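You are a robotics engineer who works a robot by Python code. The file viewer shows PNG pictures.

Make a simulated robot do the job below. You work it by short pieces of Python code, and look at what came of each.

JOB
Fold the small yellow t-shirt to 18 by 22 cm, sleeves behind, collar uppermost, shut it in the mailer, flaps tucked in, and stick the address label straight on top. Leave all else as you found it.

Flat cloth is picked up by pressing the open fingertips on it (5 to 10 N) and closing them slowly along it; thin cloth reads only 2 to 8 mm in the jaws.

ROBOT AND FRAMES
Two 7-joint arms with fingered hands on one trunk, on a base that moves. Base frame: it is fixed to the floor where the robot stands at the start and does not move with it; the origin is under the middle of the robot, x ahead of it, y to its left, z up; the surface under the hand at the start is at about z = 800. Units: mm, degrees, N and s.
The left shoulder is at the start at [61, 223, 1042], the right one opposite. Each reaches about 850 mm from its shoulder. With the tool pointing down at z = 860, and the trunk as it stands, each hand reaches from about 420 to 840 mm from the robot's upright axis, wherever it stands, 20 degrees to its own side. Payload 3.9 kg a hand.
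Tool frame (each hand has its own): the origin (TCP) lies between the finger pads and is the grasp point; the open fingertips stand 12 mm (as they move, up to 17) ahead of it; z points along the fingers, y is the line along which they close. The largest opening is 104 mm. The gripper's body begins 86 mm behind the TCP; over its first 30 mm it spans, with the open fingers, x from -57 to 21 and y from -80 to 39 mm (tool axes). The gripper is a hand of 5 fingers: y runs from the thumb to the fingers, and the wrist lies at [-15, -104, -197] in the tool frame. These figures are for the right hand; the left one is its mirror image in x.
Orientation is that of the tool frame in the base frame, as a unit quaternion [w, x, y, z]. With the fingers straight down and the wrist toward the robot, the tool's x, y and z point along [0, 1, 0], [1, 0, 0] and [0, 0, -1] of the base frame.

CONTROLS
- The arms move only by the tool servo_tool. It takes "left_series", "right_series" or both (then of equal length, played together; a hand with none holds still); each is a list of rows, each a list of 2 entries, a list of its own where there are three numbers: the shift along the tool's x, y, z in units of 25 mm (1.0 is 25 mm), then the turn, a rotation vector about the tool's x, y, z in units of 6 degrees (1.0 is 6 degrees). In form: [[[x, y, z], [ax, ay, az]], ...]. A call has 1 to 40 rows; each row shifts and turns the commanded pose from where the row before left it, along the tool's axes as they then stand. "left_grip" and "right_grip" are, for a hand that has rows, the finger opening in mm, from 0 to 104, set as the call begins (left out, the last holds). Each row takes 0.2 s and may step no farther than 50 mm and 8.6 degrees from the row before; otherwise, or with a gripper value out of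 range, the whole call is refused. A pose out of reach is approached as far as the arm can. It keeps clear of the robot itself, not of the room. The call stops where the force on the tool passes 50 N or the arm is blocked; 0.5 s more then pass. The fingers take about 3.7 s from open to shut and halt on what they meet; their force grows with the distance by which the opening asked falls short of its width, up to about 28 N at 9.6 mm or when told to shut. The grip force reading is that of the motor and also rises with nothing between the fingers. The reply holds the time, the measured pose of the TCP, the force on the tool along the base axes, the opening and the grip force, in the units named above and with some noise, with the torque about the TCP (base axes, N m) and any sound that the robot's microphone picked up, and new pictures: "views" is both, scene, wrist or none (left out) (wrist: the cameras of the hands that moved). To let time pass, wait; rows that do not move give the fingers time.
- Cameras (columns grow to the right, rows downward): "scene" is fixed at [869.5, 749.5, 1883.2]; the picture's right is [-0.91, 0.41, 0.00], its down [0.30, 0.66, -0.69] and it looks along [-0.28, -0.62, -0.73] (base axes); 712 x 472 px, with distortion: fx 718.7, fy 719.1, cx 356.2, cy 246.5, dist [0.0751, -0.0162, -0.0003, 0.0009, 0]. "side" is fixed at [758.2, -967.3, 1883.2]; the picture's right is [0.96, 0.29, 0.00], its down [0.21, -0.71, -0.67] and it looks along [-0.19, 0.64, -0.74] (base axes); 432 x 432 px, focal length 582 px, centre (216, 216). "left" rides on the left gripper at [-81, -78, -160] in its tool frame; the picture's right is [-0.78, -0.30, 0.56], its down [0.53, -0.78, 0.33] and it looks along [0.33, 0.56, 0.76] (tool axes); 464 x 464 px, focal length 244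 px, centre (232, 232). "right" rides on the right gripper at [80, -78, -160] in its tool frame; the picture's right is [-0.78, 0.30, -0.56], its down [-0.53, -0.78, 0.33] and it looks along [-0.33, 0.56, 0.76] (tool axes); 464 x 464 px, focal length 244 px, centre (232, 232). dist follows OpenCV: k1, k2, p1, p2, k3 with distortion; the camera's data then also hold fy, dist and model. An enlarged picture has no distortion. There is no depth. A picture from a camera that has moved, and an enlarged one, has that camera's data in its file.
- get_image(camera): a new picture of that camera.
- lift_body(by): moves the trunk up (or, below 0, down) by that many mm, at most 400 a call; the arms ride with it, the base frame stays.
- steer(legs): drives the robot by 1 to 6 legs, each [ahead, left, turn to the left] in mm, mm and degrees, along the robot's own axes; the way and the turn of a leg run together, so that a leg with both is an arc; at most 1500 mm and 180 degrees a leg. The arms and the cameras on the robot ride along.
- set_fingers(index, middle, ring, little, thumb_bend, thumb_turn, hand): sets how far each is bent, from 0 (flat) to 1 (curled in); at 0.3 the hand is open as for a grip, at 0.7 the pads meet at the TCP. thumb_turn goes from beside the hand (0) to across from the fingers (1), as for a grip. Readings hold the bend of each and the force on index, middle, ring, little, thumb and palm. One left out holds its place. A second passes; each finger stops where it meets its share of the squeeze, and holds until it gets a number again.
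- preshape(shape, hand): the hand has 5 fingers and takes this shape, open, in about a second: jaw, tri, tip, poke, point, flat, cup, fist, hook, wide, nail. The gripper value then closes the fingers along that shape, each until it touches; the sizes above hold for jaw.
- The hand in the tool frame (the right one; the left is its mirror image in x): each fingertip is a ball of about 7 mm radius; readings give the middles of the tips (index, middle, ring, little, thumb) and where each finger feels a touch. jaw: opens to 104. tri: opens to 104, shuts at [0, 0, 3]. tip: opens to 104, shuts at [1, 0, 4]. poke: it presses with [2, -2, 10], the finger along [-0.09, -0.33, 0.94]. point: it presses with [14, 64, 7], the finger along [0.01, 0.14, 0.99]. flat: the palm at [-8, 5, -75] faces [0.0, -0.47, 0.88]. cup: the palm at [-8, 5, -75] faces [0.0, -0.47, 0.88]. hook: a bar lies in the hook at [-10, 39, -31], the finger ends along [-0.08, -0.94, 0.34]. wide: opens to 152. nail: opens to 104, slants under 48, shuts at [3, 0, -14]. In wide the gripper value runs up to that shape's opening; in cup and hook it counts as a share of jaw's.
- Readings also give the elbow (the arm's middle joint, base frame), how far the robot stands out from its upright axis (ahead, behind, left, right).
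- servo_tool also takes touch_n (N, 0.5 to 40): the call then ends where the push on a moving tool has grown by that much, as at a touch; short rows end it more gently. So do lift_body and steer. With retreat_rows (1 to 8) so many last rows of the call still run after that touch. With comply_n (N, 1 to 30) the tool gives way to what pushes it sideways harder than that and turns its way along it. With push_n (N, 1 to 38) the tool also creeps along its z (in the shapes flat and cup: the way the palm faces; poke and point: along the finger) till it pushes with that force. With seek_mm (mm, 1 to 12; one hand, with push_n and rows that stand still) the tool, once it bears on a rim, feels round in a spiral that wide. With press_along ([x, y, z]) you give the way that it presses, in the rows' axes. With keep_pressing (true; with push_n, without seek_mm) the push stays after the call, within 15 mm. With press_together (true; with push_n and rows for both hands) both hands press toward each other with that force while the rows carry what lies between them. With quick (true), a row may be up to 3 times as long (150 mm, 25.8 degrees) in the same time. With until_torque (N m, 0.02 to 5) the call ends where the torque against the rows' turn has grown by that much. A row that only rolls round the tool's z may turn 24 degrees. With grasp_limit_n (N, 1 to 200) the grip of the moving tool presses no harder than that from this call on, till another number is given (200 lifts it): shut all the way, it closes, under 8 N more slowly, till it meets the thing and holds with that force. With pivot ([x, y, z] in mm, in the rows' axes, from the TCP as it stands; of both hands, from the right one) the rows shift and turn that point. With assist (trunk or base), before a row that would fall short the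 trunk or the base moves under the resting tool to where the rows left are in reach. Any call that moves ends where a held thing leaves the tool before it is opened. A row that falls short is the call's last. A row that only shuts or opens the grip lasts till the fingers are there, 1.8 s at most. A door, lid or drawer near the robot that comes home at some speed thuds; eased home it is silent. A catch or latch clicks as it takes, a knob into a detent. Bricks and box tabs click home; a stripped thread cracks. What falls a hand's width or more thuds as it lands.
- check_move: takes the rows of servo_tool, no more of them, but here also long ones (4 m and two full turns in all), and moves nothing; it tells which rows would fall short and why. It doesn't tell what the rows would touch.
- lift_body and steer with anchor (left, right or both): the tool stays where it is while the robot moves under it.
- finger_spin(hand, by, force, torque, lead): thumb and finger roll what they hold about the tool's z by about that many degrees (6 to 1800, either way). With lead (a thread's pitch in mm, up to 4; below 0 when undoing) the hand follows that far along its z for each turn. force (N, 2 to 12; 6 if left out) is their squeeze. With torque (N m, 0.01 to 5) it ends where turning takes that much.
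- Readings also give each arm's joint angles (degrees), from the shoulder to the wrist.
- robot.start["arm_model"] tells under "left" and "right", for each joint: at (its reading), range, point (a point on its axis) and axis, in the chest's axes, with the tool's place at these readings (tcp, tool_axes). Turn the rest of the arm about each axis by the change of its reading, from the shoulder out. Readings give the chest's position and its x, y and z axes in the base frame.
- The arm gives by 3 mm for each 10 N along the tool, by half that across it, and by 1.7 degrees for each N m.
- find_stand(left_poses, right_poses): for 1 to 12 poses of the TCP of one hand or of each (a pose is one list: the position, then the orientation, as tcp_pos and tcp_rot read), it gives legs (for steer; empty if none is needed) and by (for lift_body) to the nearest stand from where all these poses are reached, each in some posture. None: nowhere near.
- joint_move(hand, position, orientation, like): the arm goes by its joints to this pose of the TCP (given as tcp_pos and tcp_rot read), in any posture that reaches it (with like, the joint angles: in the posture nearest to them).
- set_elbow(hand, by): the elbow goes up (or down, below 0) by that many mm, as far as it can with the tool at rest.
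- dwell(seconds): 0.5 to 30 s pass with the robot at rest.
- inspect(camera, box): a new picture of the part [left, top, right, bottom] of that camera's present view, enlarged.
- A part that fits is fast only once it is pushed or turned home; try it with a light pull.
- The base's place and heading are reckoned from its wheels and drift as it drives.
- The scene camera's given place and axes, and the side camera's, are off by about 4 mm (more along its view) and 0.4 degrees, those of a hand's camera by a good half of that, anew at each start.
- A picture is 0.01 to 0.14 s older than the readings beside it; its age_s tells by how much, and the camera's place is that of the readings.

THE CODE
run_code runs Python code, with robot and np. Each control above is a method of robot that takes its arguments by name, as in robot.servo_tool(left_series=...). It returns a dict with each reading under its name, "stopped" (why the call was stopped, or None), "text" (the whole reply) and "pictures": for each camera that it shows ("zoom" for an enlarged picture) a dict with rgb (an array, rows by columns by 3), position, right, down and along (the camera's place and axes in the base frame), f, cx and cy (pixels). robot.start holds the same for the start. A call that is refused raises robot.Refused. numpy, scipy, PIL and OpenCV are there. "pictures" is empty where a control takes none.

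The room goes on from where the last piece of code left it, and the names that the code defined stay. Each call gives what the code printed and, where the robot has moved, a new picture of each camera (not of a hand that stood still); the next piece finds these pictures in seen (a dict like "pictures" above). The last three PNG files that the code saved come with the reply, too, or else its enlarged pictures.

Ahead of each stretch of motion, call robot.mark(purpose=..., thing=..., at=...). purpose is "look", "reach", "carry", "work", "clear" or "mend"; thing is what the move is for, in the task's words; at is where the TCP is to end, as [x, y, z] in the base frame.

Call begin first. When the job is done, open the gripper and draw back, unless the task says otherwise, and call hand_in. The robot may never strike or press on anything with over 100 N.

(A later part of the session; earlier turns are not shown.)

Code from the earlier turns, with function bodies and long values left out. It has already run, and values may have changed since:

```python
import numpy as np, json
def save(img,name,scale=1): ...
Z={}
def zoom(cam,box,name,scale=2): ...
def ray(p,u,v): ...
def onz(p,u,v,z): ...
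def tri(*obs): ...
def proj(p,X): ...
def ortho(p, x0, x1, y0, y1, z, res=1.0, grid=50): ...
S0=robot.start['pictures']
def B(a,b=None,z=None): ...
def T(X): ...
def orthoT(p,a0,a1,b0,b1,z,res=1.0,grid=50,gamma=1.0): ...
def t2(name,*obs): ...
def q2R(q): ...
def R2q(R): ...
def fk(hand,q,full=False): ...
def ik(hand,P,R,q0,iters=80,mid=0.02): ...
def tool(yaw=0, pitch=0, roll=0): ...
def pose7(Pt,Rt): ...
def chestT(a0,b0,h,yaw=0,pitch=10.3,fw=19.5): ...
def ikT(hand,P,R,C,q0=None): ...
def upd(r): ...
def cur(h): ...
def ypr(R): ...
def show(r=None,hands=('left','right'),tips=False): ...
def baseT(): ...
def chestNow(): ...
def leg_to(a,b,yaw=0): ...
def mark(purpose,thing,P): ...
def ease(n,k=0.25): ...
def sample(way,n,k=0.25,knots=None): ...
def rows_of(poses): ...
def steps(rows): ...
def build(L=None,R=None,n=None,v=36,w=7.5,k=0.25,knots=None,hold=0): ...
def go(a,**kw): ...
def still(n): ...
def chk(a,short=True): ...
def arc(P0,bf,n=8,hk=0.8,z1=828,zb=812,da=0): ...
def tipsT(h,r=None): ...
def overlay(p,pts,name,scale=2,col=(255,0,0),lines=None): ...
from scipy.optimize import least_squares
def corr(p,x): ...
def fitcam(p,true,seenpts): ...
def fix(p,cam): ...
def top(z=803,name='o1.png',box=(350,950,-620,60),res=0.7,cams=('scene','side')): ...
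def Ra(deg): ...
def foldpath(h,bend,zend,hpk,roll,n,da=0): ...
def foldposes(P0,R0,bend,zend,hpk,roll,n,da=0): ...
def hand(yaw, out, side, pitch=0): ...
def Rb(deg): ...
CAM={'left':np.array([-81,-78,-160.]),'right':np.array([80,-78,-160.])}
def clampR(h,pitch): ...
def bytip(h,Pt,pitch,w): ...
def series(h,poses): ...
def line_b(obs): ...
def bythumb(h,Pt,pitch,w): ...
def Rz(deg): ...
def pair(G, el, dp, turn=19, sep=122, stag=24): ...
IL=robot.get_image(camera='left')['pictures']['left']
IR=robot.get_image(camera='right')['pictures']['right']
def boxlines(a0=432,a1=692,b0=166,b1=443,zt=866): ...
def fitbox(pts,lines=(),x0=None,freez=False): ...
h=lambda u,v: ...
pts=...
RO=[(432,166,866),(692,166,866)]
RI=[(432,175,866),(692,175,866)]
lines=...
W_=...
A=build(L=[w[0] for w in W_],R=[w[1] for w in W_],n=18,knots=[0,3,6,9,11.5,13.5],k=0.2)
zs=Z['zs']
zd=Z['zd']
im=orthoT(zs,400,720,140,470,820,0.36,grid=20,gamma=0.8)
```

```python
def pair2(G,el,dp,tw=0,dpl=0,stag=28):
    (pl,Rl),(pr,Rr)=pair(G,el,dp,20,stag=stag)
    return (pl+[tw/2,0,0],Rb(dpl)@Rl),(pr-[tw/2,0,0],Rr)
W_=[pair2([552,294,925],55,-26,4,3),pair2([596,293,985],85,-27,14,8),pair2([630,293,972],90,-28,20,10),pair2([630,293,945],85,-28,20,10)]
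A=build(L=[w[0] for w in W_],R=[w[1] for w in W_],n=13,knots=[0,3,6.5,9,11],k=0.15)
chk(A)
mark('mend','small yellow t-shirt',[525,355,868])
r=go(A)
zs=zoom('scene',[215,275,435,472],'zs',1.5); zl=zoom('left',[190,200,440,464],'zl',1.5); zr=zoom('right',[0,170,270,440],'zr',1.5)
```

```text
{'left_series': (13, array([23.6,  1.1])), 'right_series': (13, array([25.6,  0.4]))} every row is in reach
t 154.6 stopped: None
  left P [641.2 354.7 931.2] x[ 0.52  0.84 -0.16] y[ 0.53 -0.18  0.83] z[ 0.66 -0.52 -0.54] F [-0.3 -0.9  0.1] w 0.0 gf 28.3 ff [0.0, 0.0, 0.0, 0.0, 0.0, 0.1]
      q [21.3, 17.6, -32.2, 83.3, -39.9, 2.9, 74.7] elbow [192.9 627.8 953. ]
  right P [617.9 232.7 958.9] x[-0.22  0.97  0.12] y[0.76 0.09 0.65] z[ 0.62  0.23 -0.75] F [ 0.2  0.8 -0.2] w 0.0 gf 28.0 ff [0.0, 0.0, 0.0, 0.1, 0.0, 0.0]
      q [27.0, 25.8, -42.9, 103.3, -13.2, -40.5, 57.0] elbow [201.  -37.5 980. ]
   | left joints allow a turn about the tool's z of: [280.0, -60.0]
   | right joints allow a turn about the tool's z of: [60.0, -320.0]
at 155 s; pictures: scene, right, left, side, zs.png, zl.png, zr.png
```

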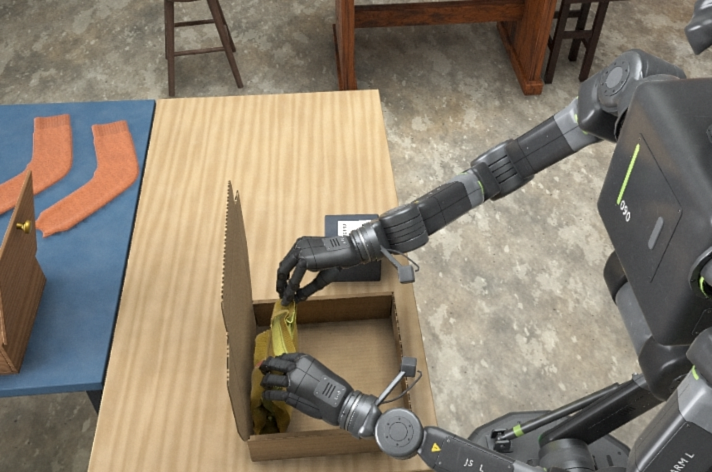

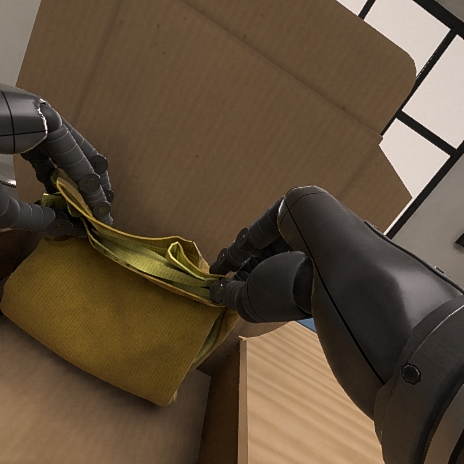

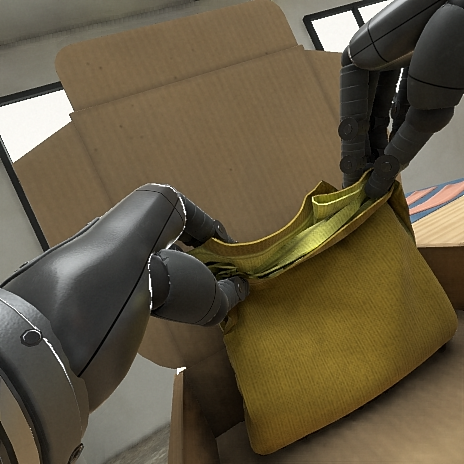

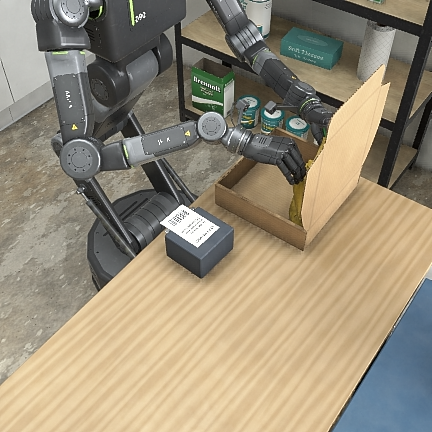

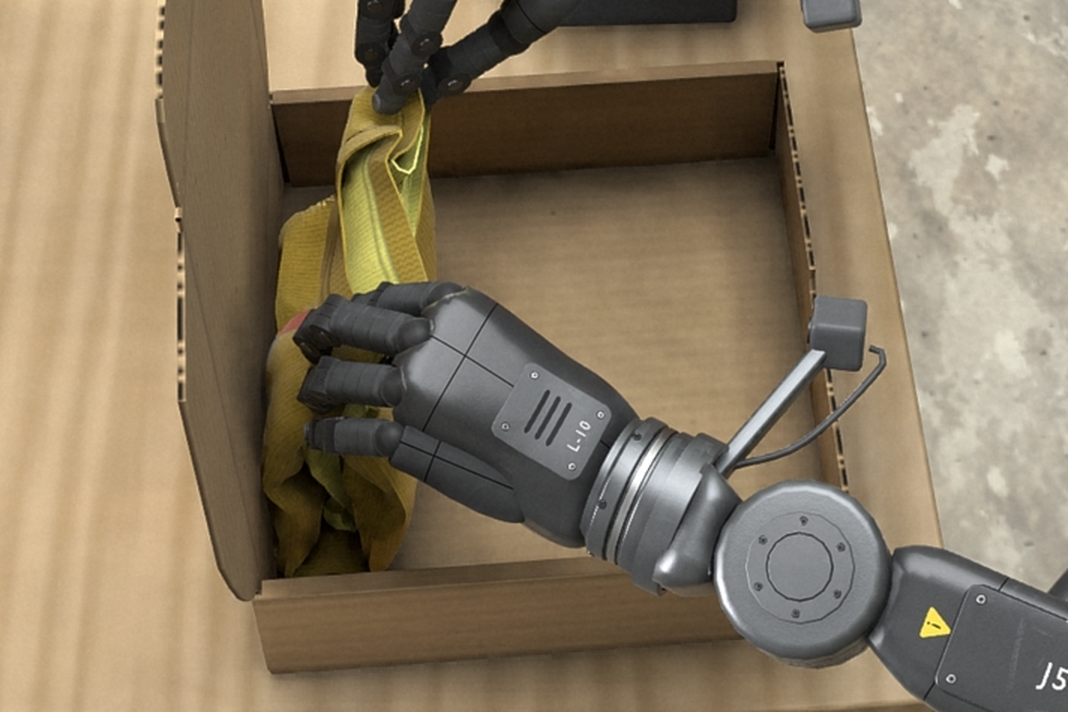

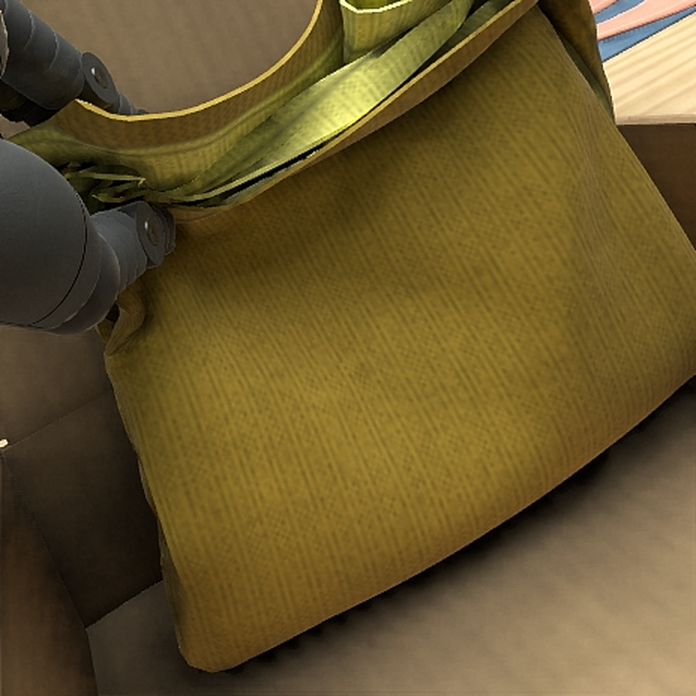

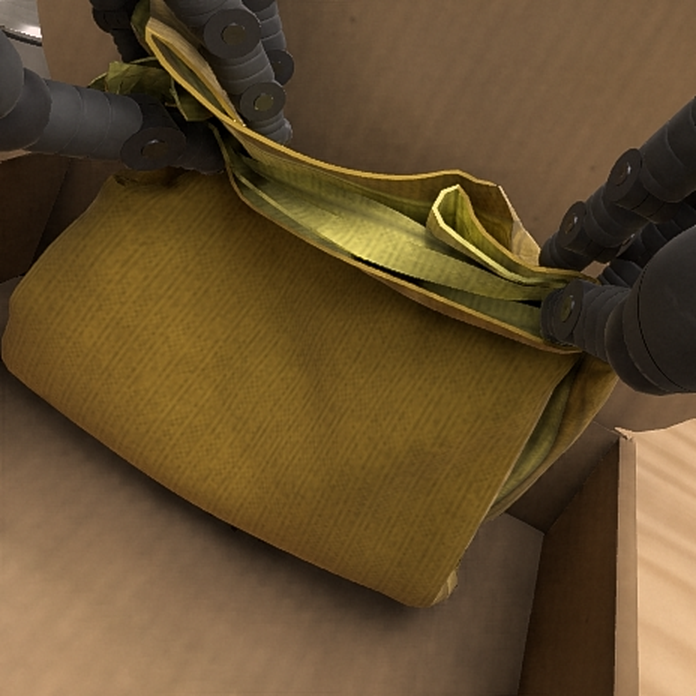

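```python
show()
```

```text
t 154.6 stopped: None
  left P [641.2 354.7 931.2] x[ 0.52  0.84 -0.16] y[ 0.53 -0.18  0.83] z[ 0.66 -0.52 -0.54] F [-0.3 -0.9  0.1] w 0.0 gf 28.3 ff [0.0, 0.0, 0.0, 0.0, 0.0, 0.1]
      q [21.3, 17.6, -32.2, 83.3, -39.9, 2.9, 74.7] elbow [192.9 627.8 953. ]
  right P [617.9 232.7 958.9] x[-0.22  0.97  0.12] y[0.76 0.09 0.65] z[ 0.62  0.23 -0.75] F [ 0.2  0.8 -0.2] w 0.0 gf 28.0 ff [0.0, 0.0, 0.0, 0.1, 0.0, 0.0]
      q [27.0, 25.8, -42.9, 103.3, -13.2, -40.5, 57.0] elbow [201.  -37.5 980. ]
   | left joints allow a turn about the tool's z of: [280.0, -60.0]
   | right joints allow a turn about the tool's z of: [60.0, -320.0]
at 155 s; pictures: none, as the robot has not moved
```

```python
zoom('scene',[215,275,435,472],'zs',2); zoom('side',[200,100,340,260],'zd',2)
pl=robot.get_image(camera='left')['pictures']['left']; pr=robot.get_image(camera='right')['pictures']['right']
save(np.hstack([pl['rgb'],pr['rgb']]),'hands.png',2)
print(tipsT('left'),tipsT('right'))
```

```text
[[645.2 345.  935.8]
 [657.9 356.9 936. ]
 [656.6 376.7 927.6]
 [656.  396.2 931.4]
 [640.5 357.5 923.8]] [[623.5 240.4 959.6]
 [625.7 220.6 955.6]
 [624.6 205.8 955.3]
 [621.3 190.2 964.8]
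 [613.  231.8 949.7]]
at 155 s; pictures: zs.png, zd.png, hands.png
```

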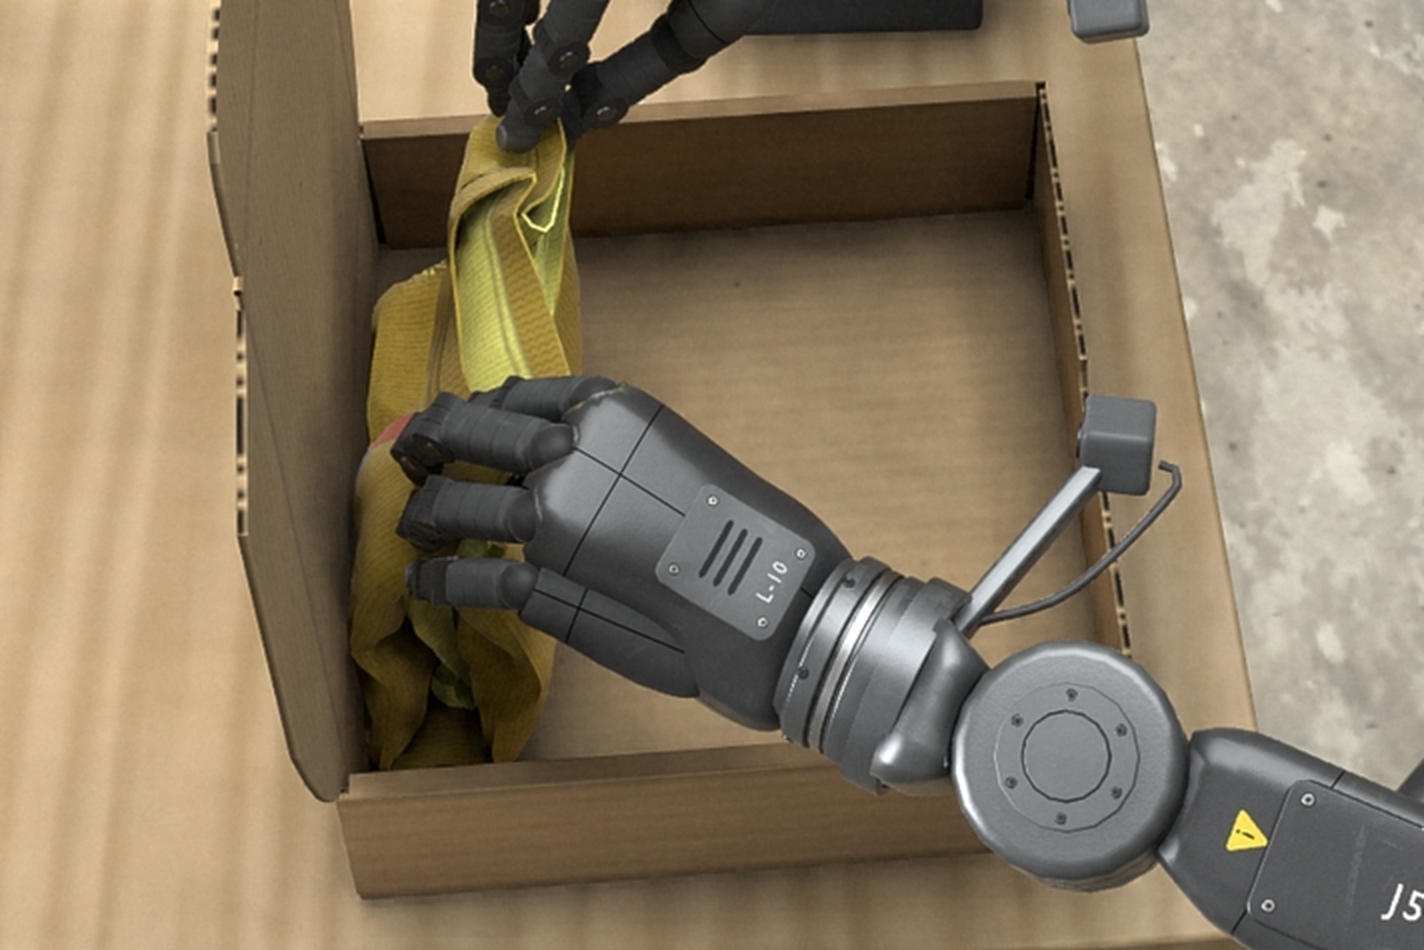

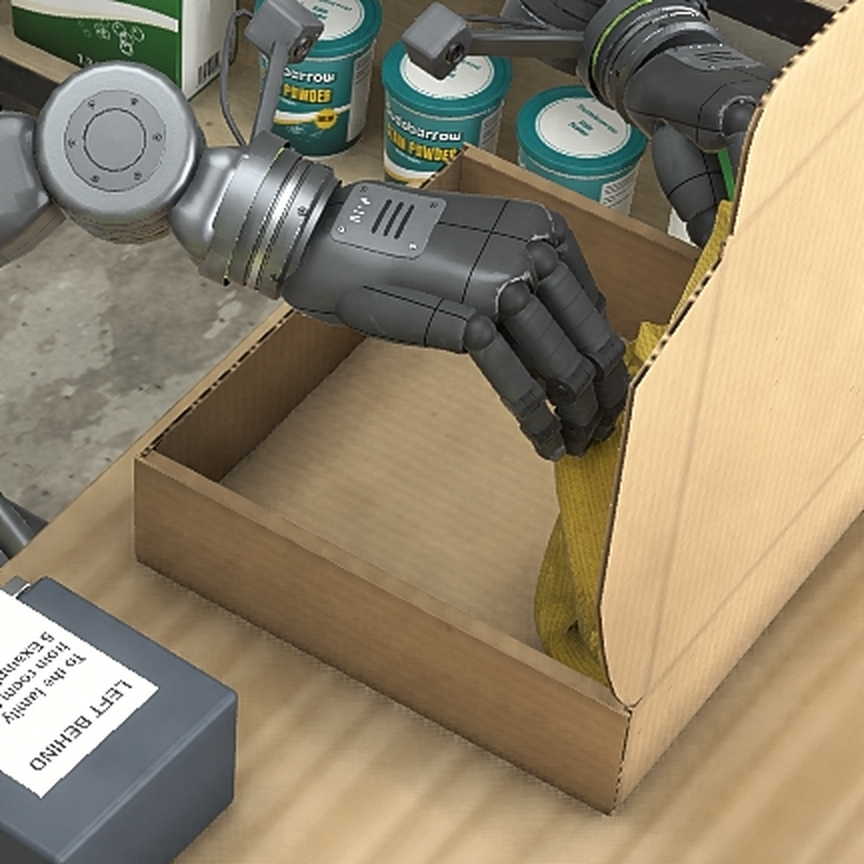

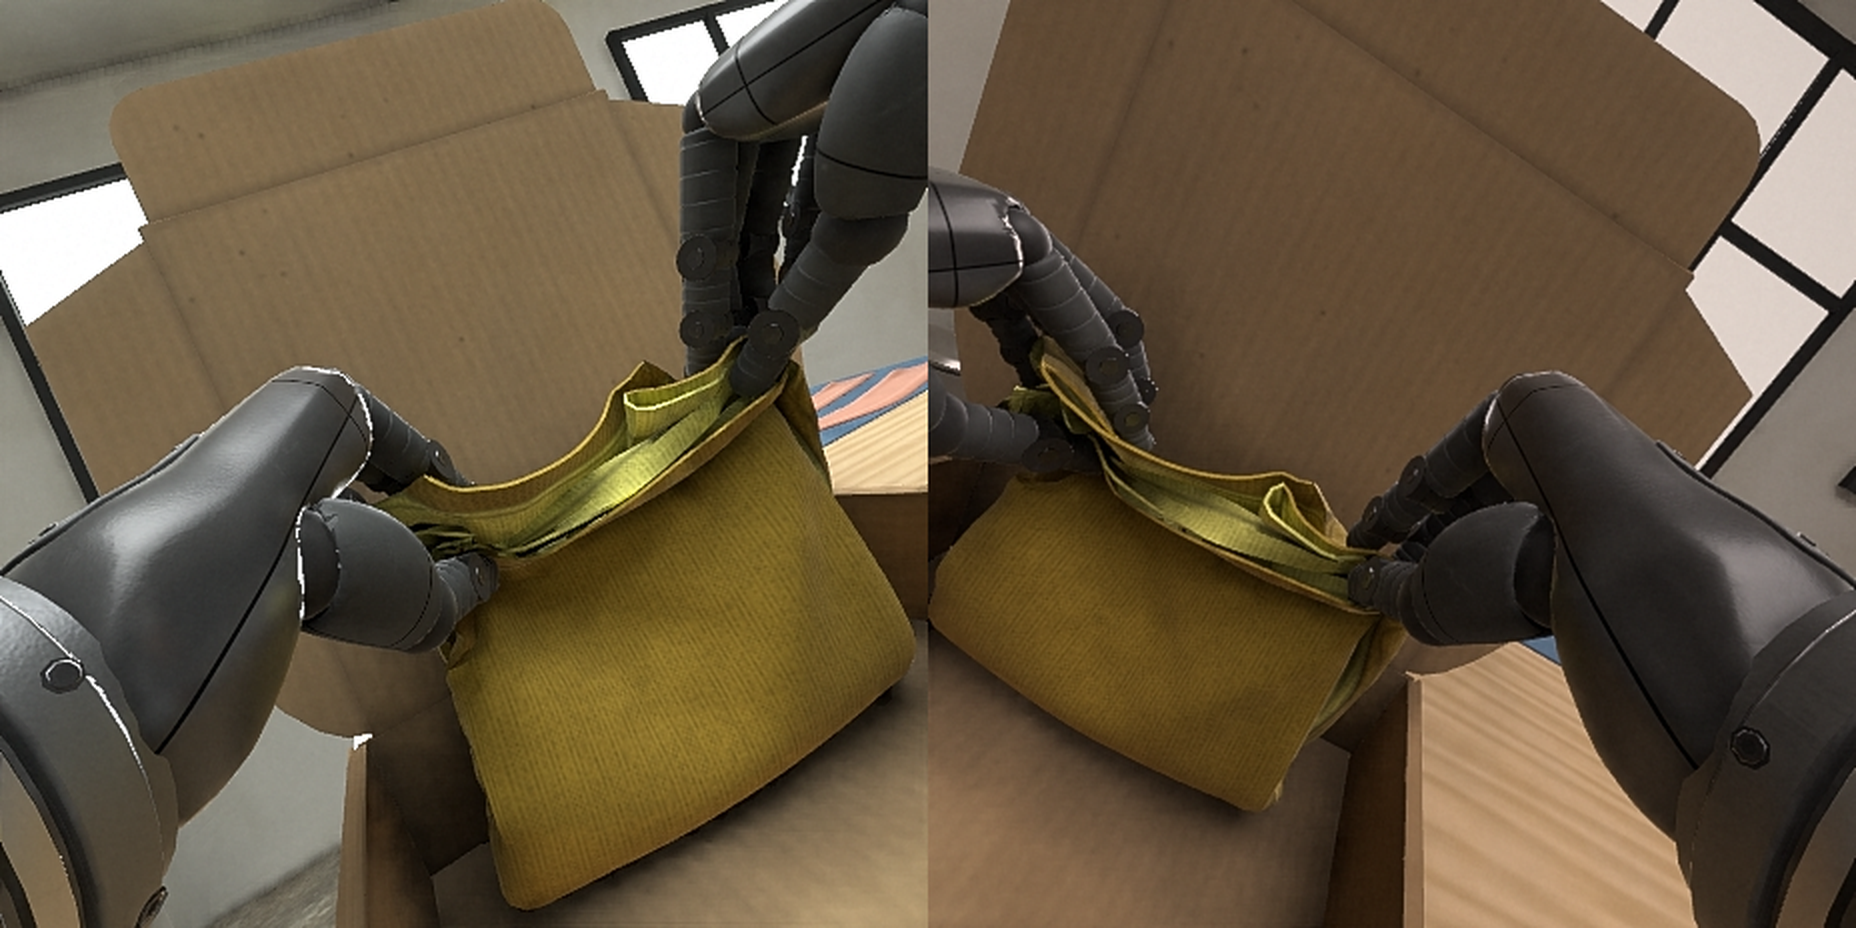

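```python
W=[pair2([612,293,926],68,-27,15,7),pair2([565,294,897],45,-26,6,3),pair2([525,294,878],33,-25,0,0)]
for (pl,Rl),(pr,Rr) in W:
    print(pl.round(),pr.round(), 'cam sep',np.linalg.norm((pl+Rl@CAM['left'])-(pr+Rr@CAM['right'])).round(), Rl[:,2].round(2),Rr[:,2].round(2))
A=build(L=[w[0] for w in W],R=[w[1] for w in W],n=12)
chk(A)
```

```text
[626. 354. 913.] [598. 232. 939.] cam sep 133.0 [ 0.6 -0.5 -0.6] [ 0.6  0.2 -0.7]
[579. 355. 887.] [551. 233. 907.] cam sep 126.0 [ 0.6 -0.5 -0.6] [ 0.6  0.2 -0.7]
[538. 355. 870.] [512. 233. 886.] cam sep 122.0 [ 0.6 -0.5 -0.6] [ 0.7  0.2 -0.7]
{'left_series': (12, array([13.2,  1. ])), 'right_series': (12, array([13.8,  0.4]))} every row is in reach
at 155 s; pictures: scene, side
```

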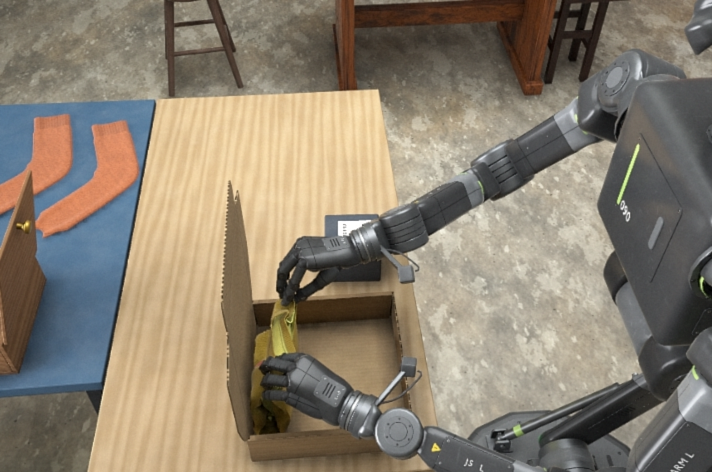

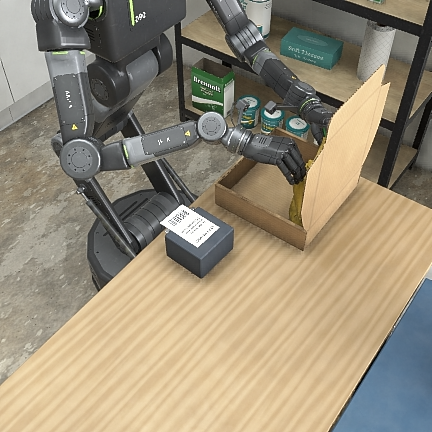

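```python
mark('carry','folded t-shirt into the mailer',W[-1][0][0])
r=go(A)
zoom('scene',[215,275,435,472],'zs',2); zoom('side',[200,100,340,260],'zd',2)
pl=robot.get_image(camera='left')['pictures']['left']; pr=robot.get_image(camera='right')['pictures']['right']
save(np.hstack([pl['rgb'],pr['rgb']]),'hands.png',2)
```

```text
t 158.1 stopped: None
  left P [538.  354.7 870.2] x[ 0.51  0.83 -0.23] y[ 0.63 -0.17  0.76] z[ 0.59 -0.53 -0.61] F [-0.2 -0.5 -0.1] w 0.0 gf 28.0 ff [0.0, 0.0, 0.0, 0.0, 0.1, 0.0]
      q [5.0, 20.8, -31.8, 95.8, -39.1, -0.9, 72.7] elbow [106.  647.3 934. ]
  right P [511.7 233.2 885.8] x[-0.22  0.97  0.1 ] y[0.72 0.09 0.68] z[ 0.65  0.22 -0.72] F [0.4 0.7 0.1] w 0.0 gf 28.4 ff [0.1, 0.1, 0.0, 0.0, 0.0, 0.0]
      q [2.0, 24.1, -37.4, 111.1, -39.1, -31.8, 66.0] elbow [ 77.3 -28.3 939. ]
   | left joints allow a turn about the tool's z of: [280.0, -60.0]
   | right joints allow a turn about the tool's z of: [40.0, -310.0]
at 158 s; pictures: scene, right, left, side, zs.png, zd.png, hands.png
```

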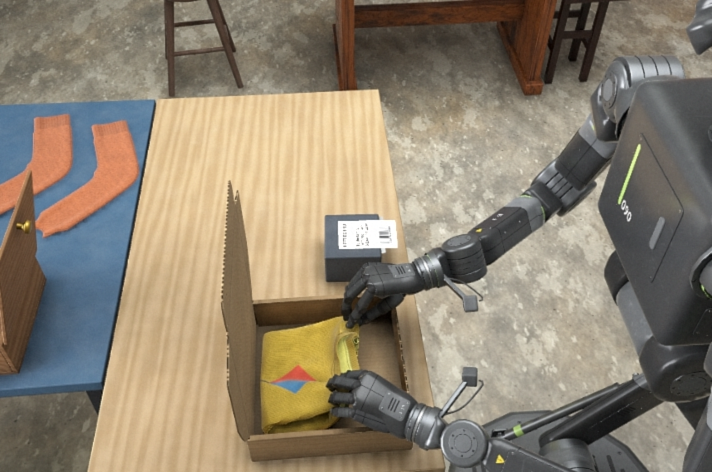

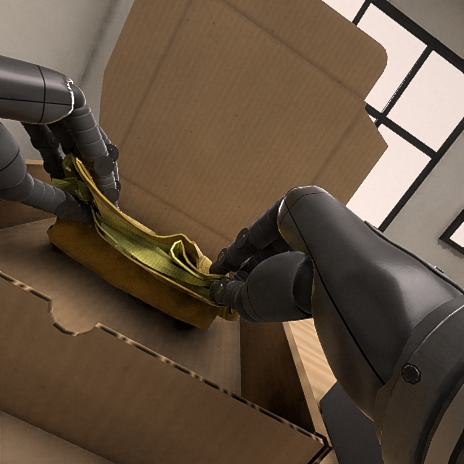

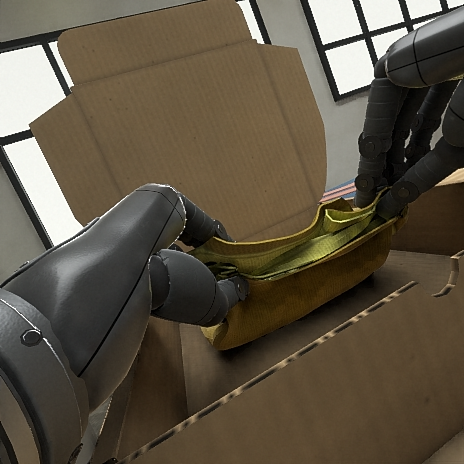

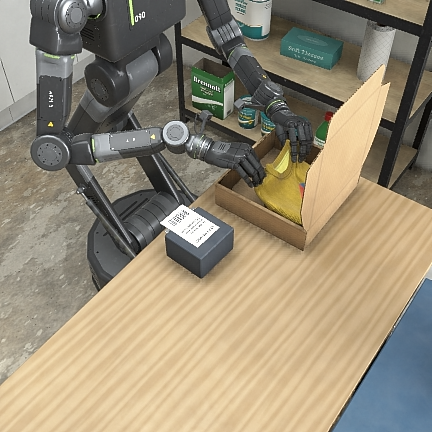

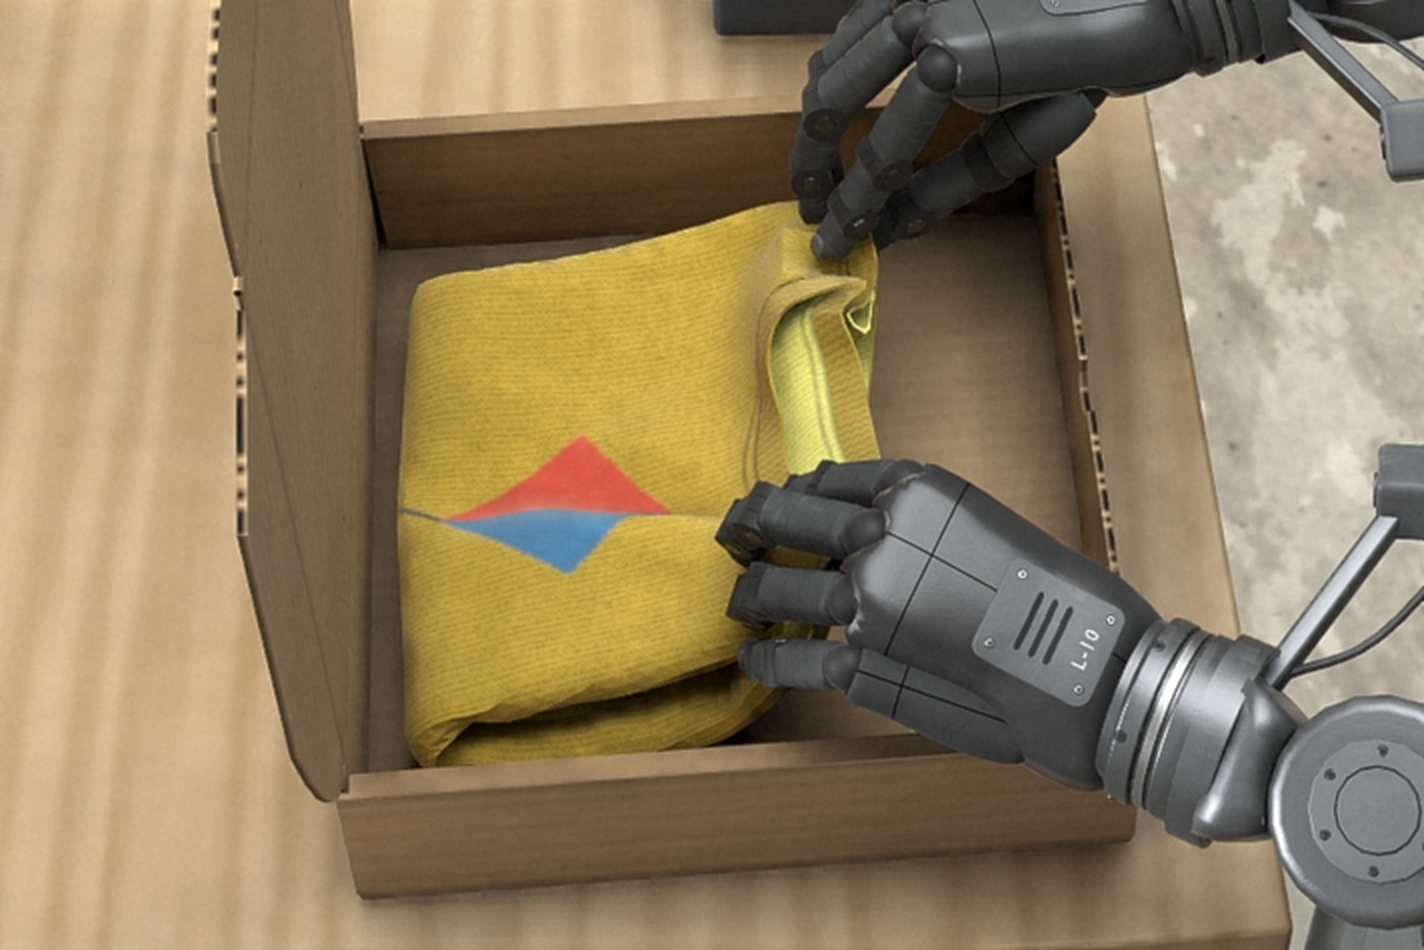

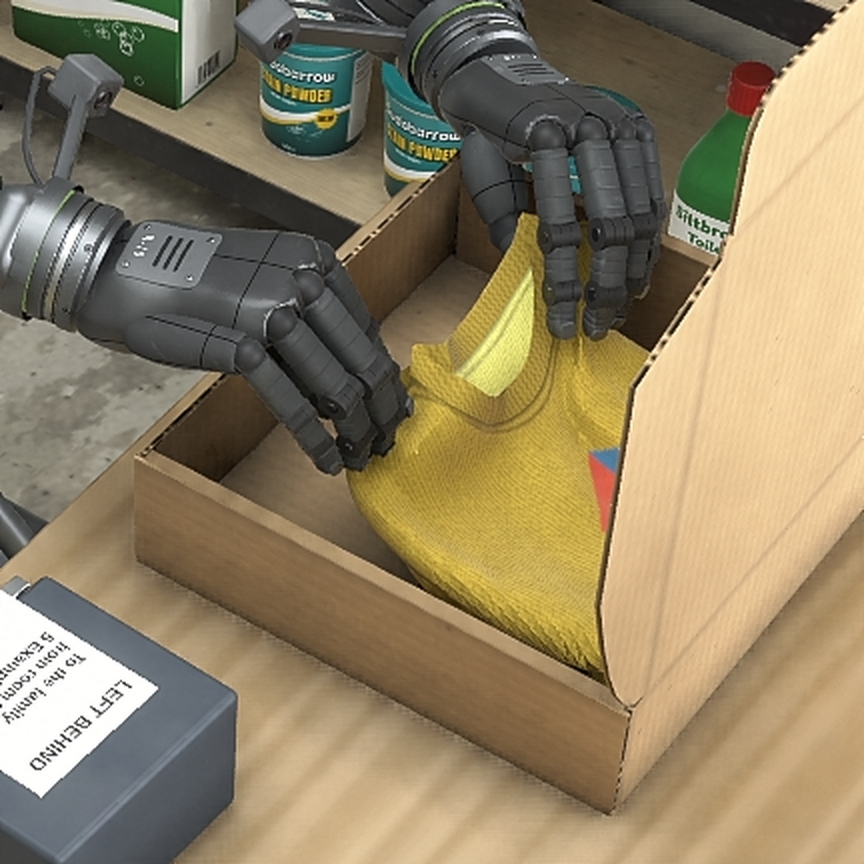

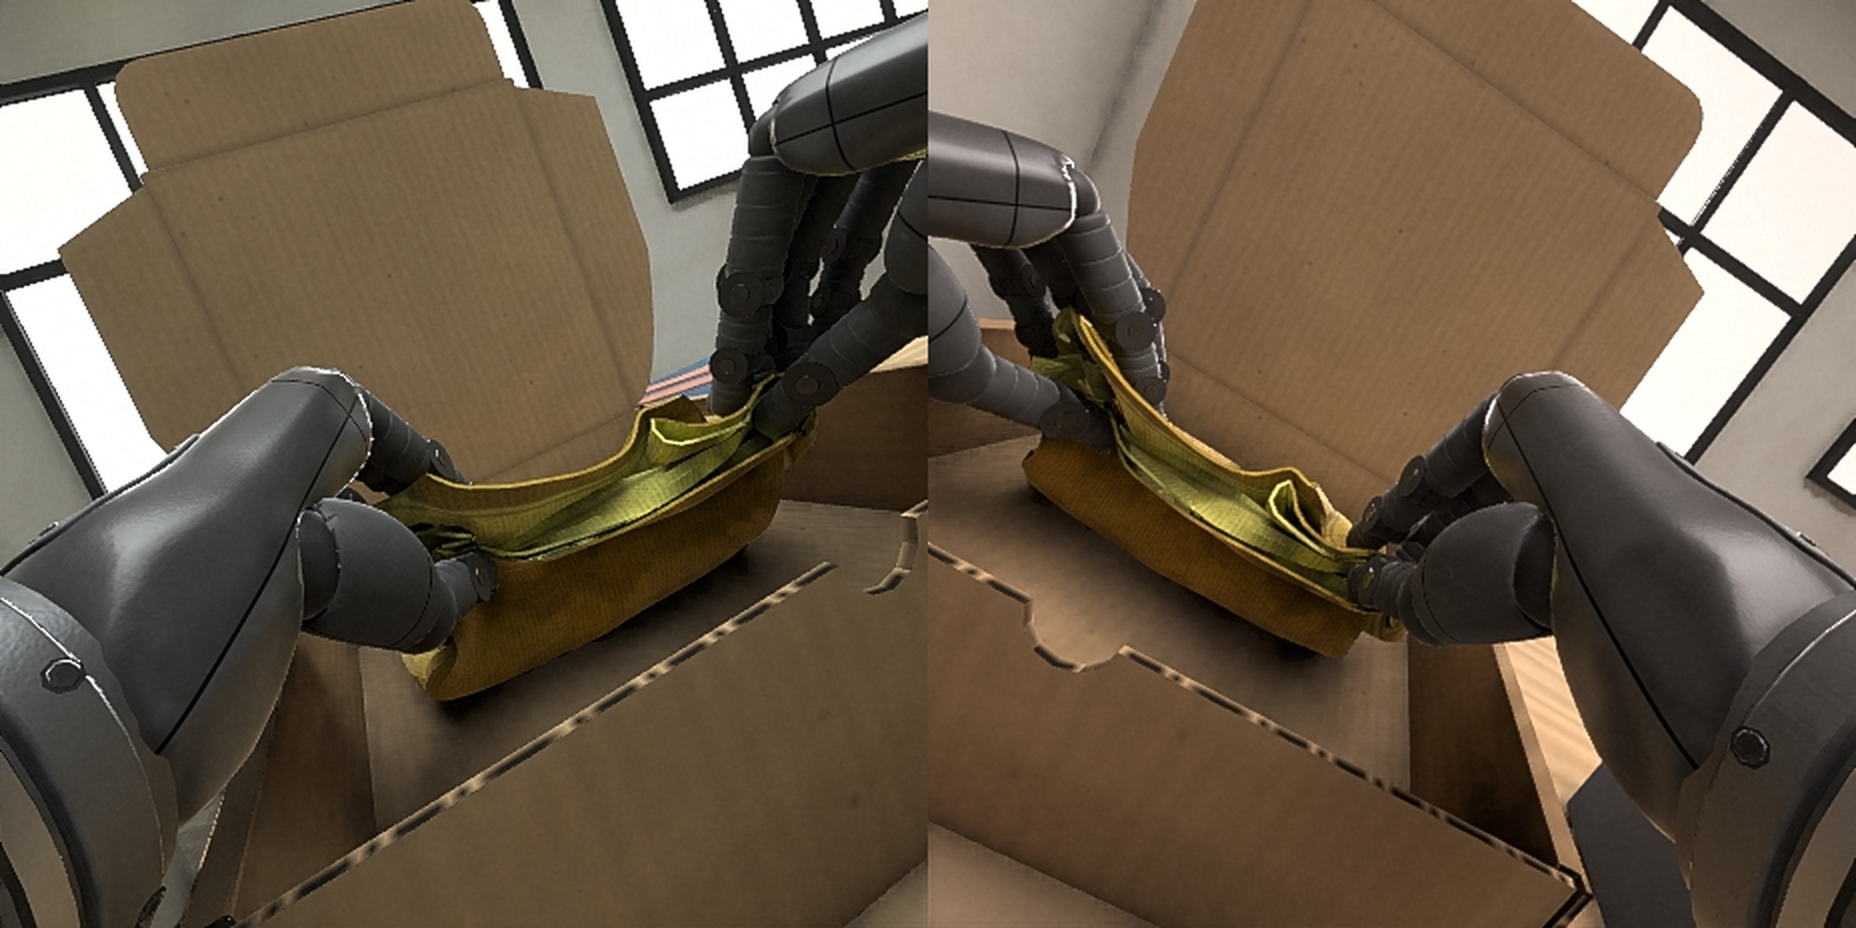

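```python
ps=fix(Z['zs'],'scene'); pd=fix(Z['zd'],'side')
def oz(p,u,v,z,s=2): return T(onz(p,u/s,v/s,z)).round(1)
for nm,u,v in [('crease mid',398,512),('crease R',412,290),('crease L',408,745),('kite far',448,521),('kite near',670,514),('kite R',583,436),('kite L',568,573)]:
    print(nm,[oz(ps,u,v,z).tolist() for z in (815,830,845)])
for nm,u,v in [('under L',440,698),('under mid',620,625),('under R',775,520)]:
    print(nm,[oz(pl,u,v,z).tolist() for z in (803,815,830)])
for nm,u,v in [('under L',1028-928,490),('under mid',1200-928,590),('under R',1340-928,655)]:
    print(nm,[oz(pr,u,v,z).tolist() for z in (803,815,830)])
t2('uL',(pl,440/2,698/2),(pr,(1028-928)/2,480/2))
t2('uR',(pl,775/2,520/2),(pr,(1340-928)/2,655/2))
t2('kiteR',(ps,583/2,436/2),(pd,606/2,535/2))
```

```text
crease mid [[677.5, 300.9, 815.0], [675.9, 310.8, 830.0], [674.3, 320.6, 845.0]]
crease R [[673.7, 202.6, 815.0], [672.1, 213.8, 830.0], [670.6, 225.1, 845.0]]
crease L [[672.8, 394.4, 815.0], [671.2, 403.0, 830.0], [669.7, 411.6, 845.0]]
kite far [[659.6, 306.1, 815.0], [658.3, 315.9, 830.0], [656.9, 325.7, 845.0]]
kite near [[580.3, 309.4, 815.0], [580.0, 319.1, 830.0], [579.8, 328.9, 845.0]]
kite R [[610.7, 273.5, 815.0], [610.0, 283.8, 830.0], [609.3, 294.1, 845.0]]
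kite L [[617.2, 331.0, 815.0], [616.4, 340.4, 830.0], [615.7, 349.9, 845.0]]
under L [[577.5, 388.6, 803.0], [555.9, 388.3, 815.0], [528.9, 388.0, 830.0]]
under mid [[554.3, 300.1, 803.0], [535.0, 308.4, 815.0], [510.8, 318.7, 830.0]]
under R [[565.6, 189.2, 803.0], [545.2, 208.2, 815.0], [519.6, 231.9, 830.0]]
under L [[560.3, 389.5, 803.0], [542.5, 380.1, 815.0], [520.2, 368.3, 830.0]]
under mid [[555.8, 293.3, 803.0], [538.3, 291.5, 815.0], [516.4, 289.1, 830.0]]
under R [[564.3, 213.2, 803.0], [546.1, 217.7, 815.0], [523.5, 223.2, 830.0]]
uL T [554.3 388.  813.8] err [1.8, 1.8]
uR T [531.8 221.  823.7] err [0.7, 0.7]
kiteR T [611.7 284.  829.4] err [1.7, 1.7]
at 158 s; pictures: none, as the robot has not moved
```

```python
w=pair2([509,294,874],30,-28,0,0)
print(w[0][0],w[1][0])
A=build(L=[w[0]],R=[w[1]],n=4)
mark('carry','folded t-shirt into the mailer',w[0][0])
r=go(A)
def views():
    global pl,pr,ps,pd
    zoom('scene',[215,275,435,472],'zs',2); zoom('side',[200,100,340,260],'zd',2)
    ps=fix(Z['zs'],'scene'); pd=fix(Z['zd'],'side')
    pl=robot.get_image(camera='left')['pictures']['left']; pr=robot.get_image(camera='right')['pictures']['right']
    save(np.hstack([pl['rgb'],pr['rgb']]),'hands.png',2)
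views()
```

```text
[522.2 354.8 867. ] [495.8 233.2 881. ]
t 159.4 stopped: None
  left P [522.7 354.4 867.7] x[ 0.49  0.84 -0.25] y[ 0.67 -0.18  0.72] z[ 0.56 -0.52 -0.65] F [-0.  -0.8 -0.2] w 0.0 gf 28.3 ff [0.0, 0.0, 0.1, 0.2, 0.0, 0.0]
      q [5.3, 24.8, -36.2, 99.7, -36.2, -7.0, 74.0] elbow [107.4 666.9 942. ]
  right P [496.1 232.4 881.2] x[-0.21  0.97  0.11] y[0.76 0.09 0.65] z[ 0.62  0.22 -0.75] F [0.2 1.  0. ] w 0.0 gf 27.8 ff [0.1, 0.0, 0.1, 0.0, 0.0, 0.0]
      q [1.2, 25.8, -38.5, 113.8, -35.5, -35.1, 64.2] elbow [ 72.8 -36.3 942. ]
   | left joints allow a turn about the tool's z of: [280.0, -70.0]
   | right joints allow a turn about the tool's z of: [50.0, -310.0]
at 159 s; pictures: scene, right, left, side, zs.png, zd.png, hands.png
```

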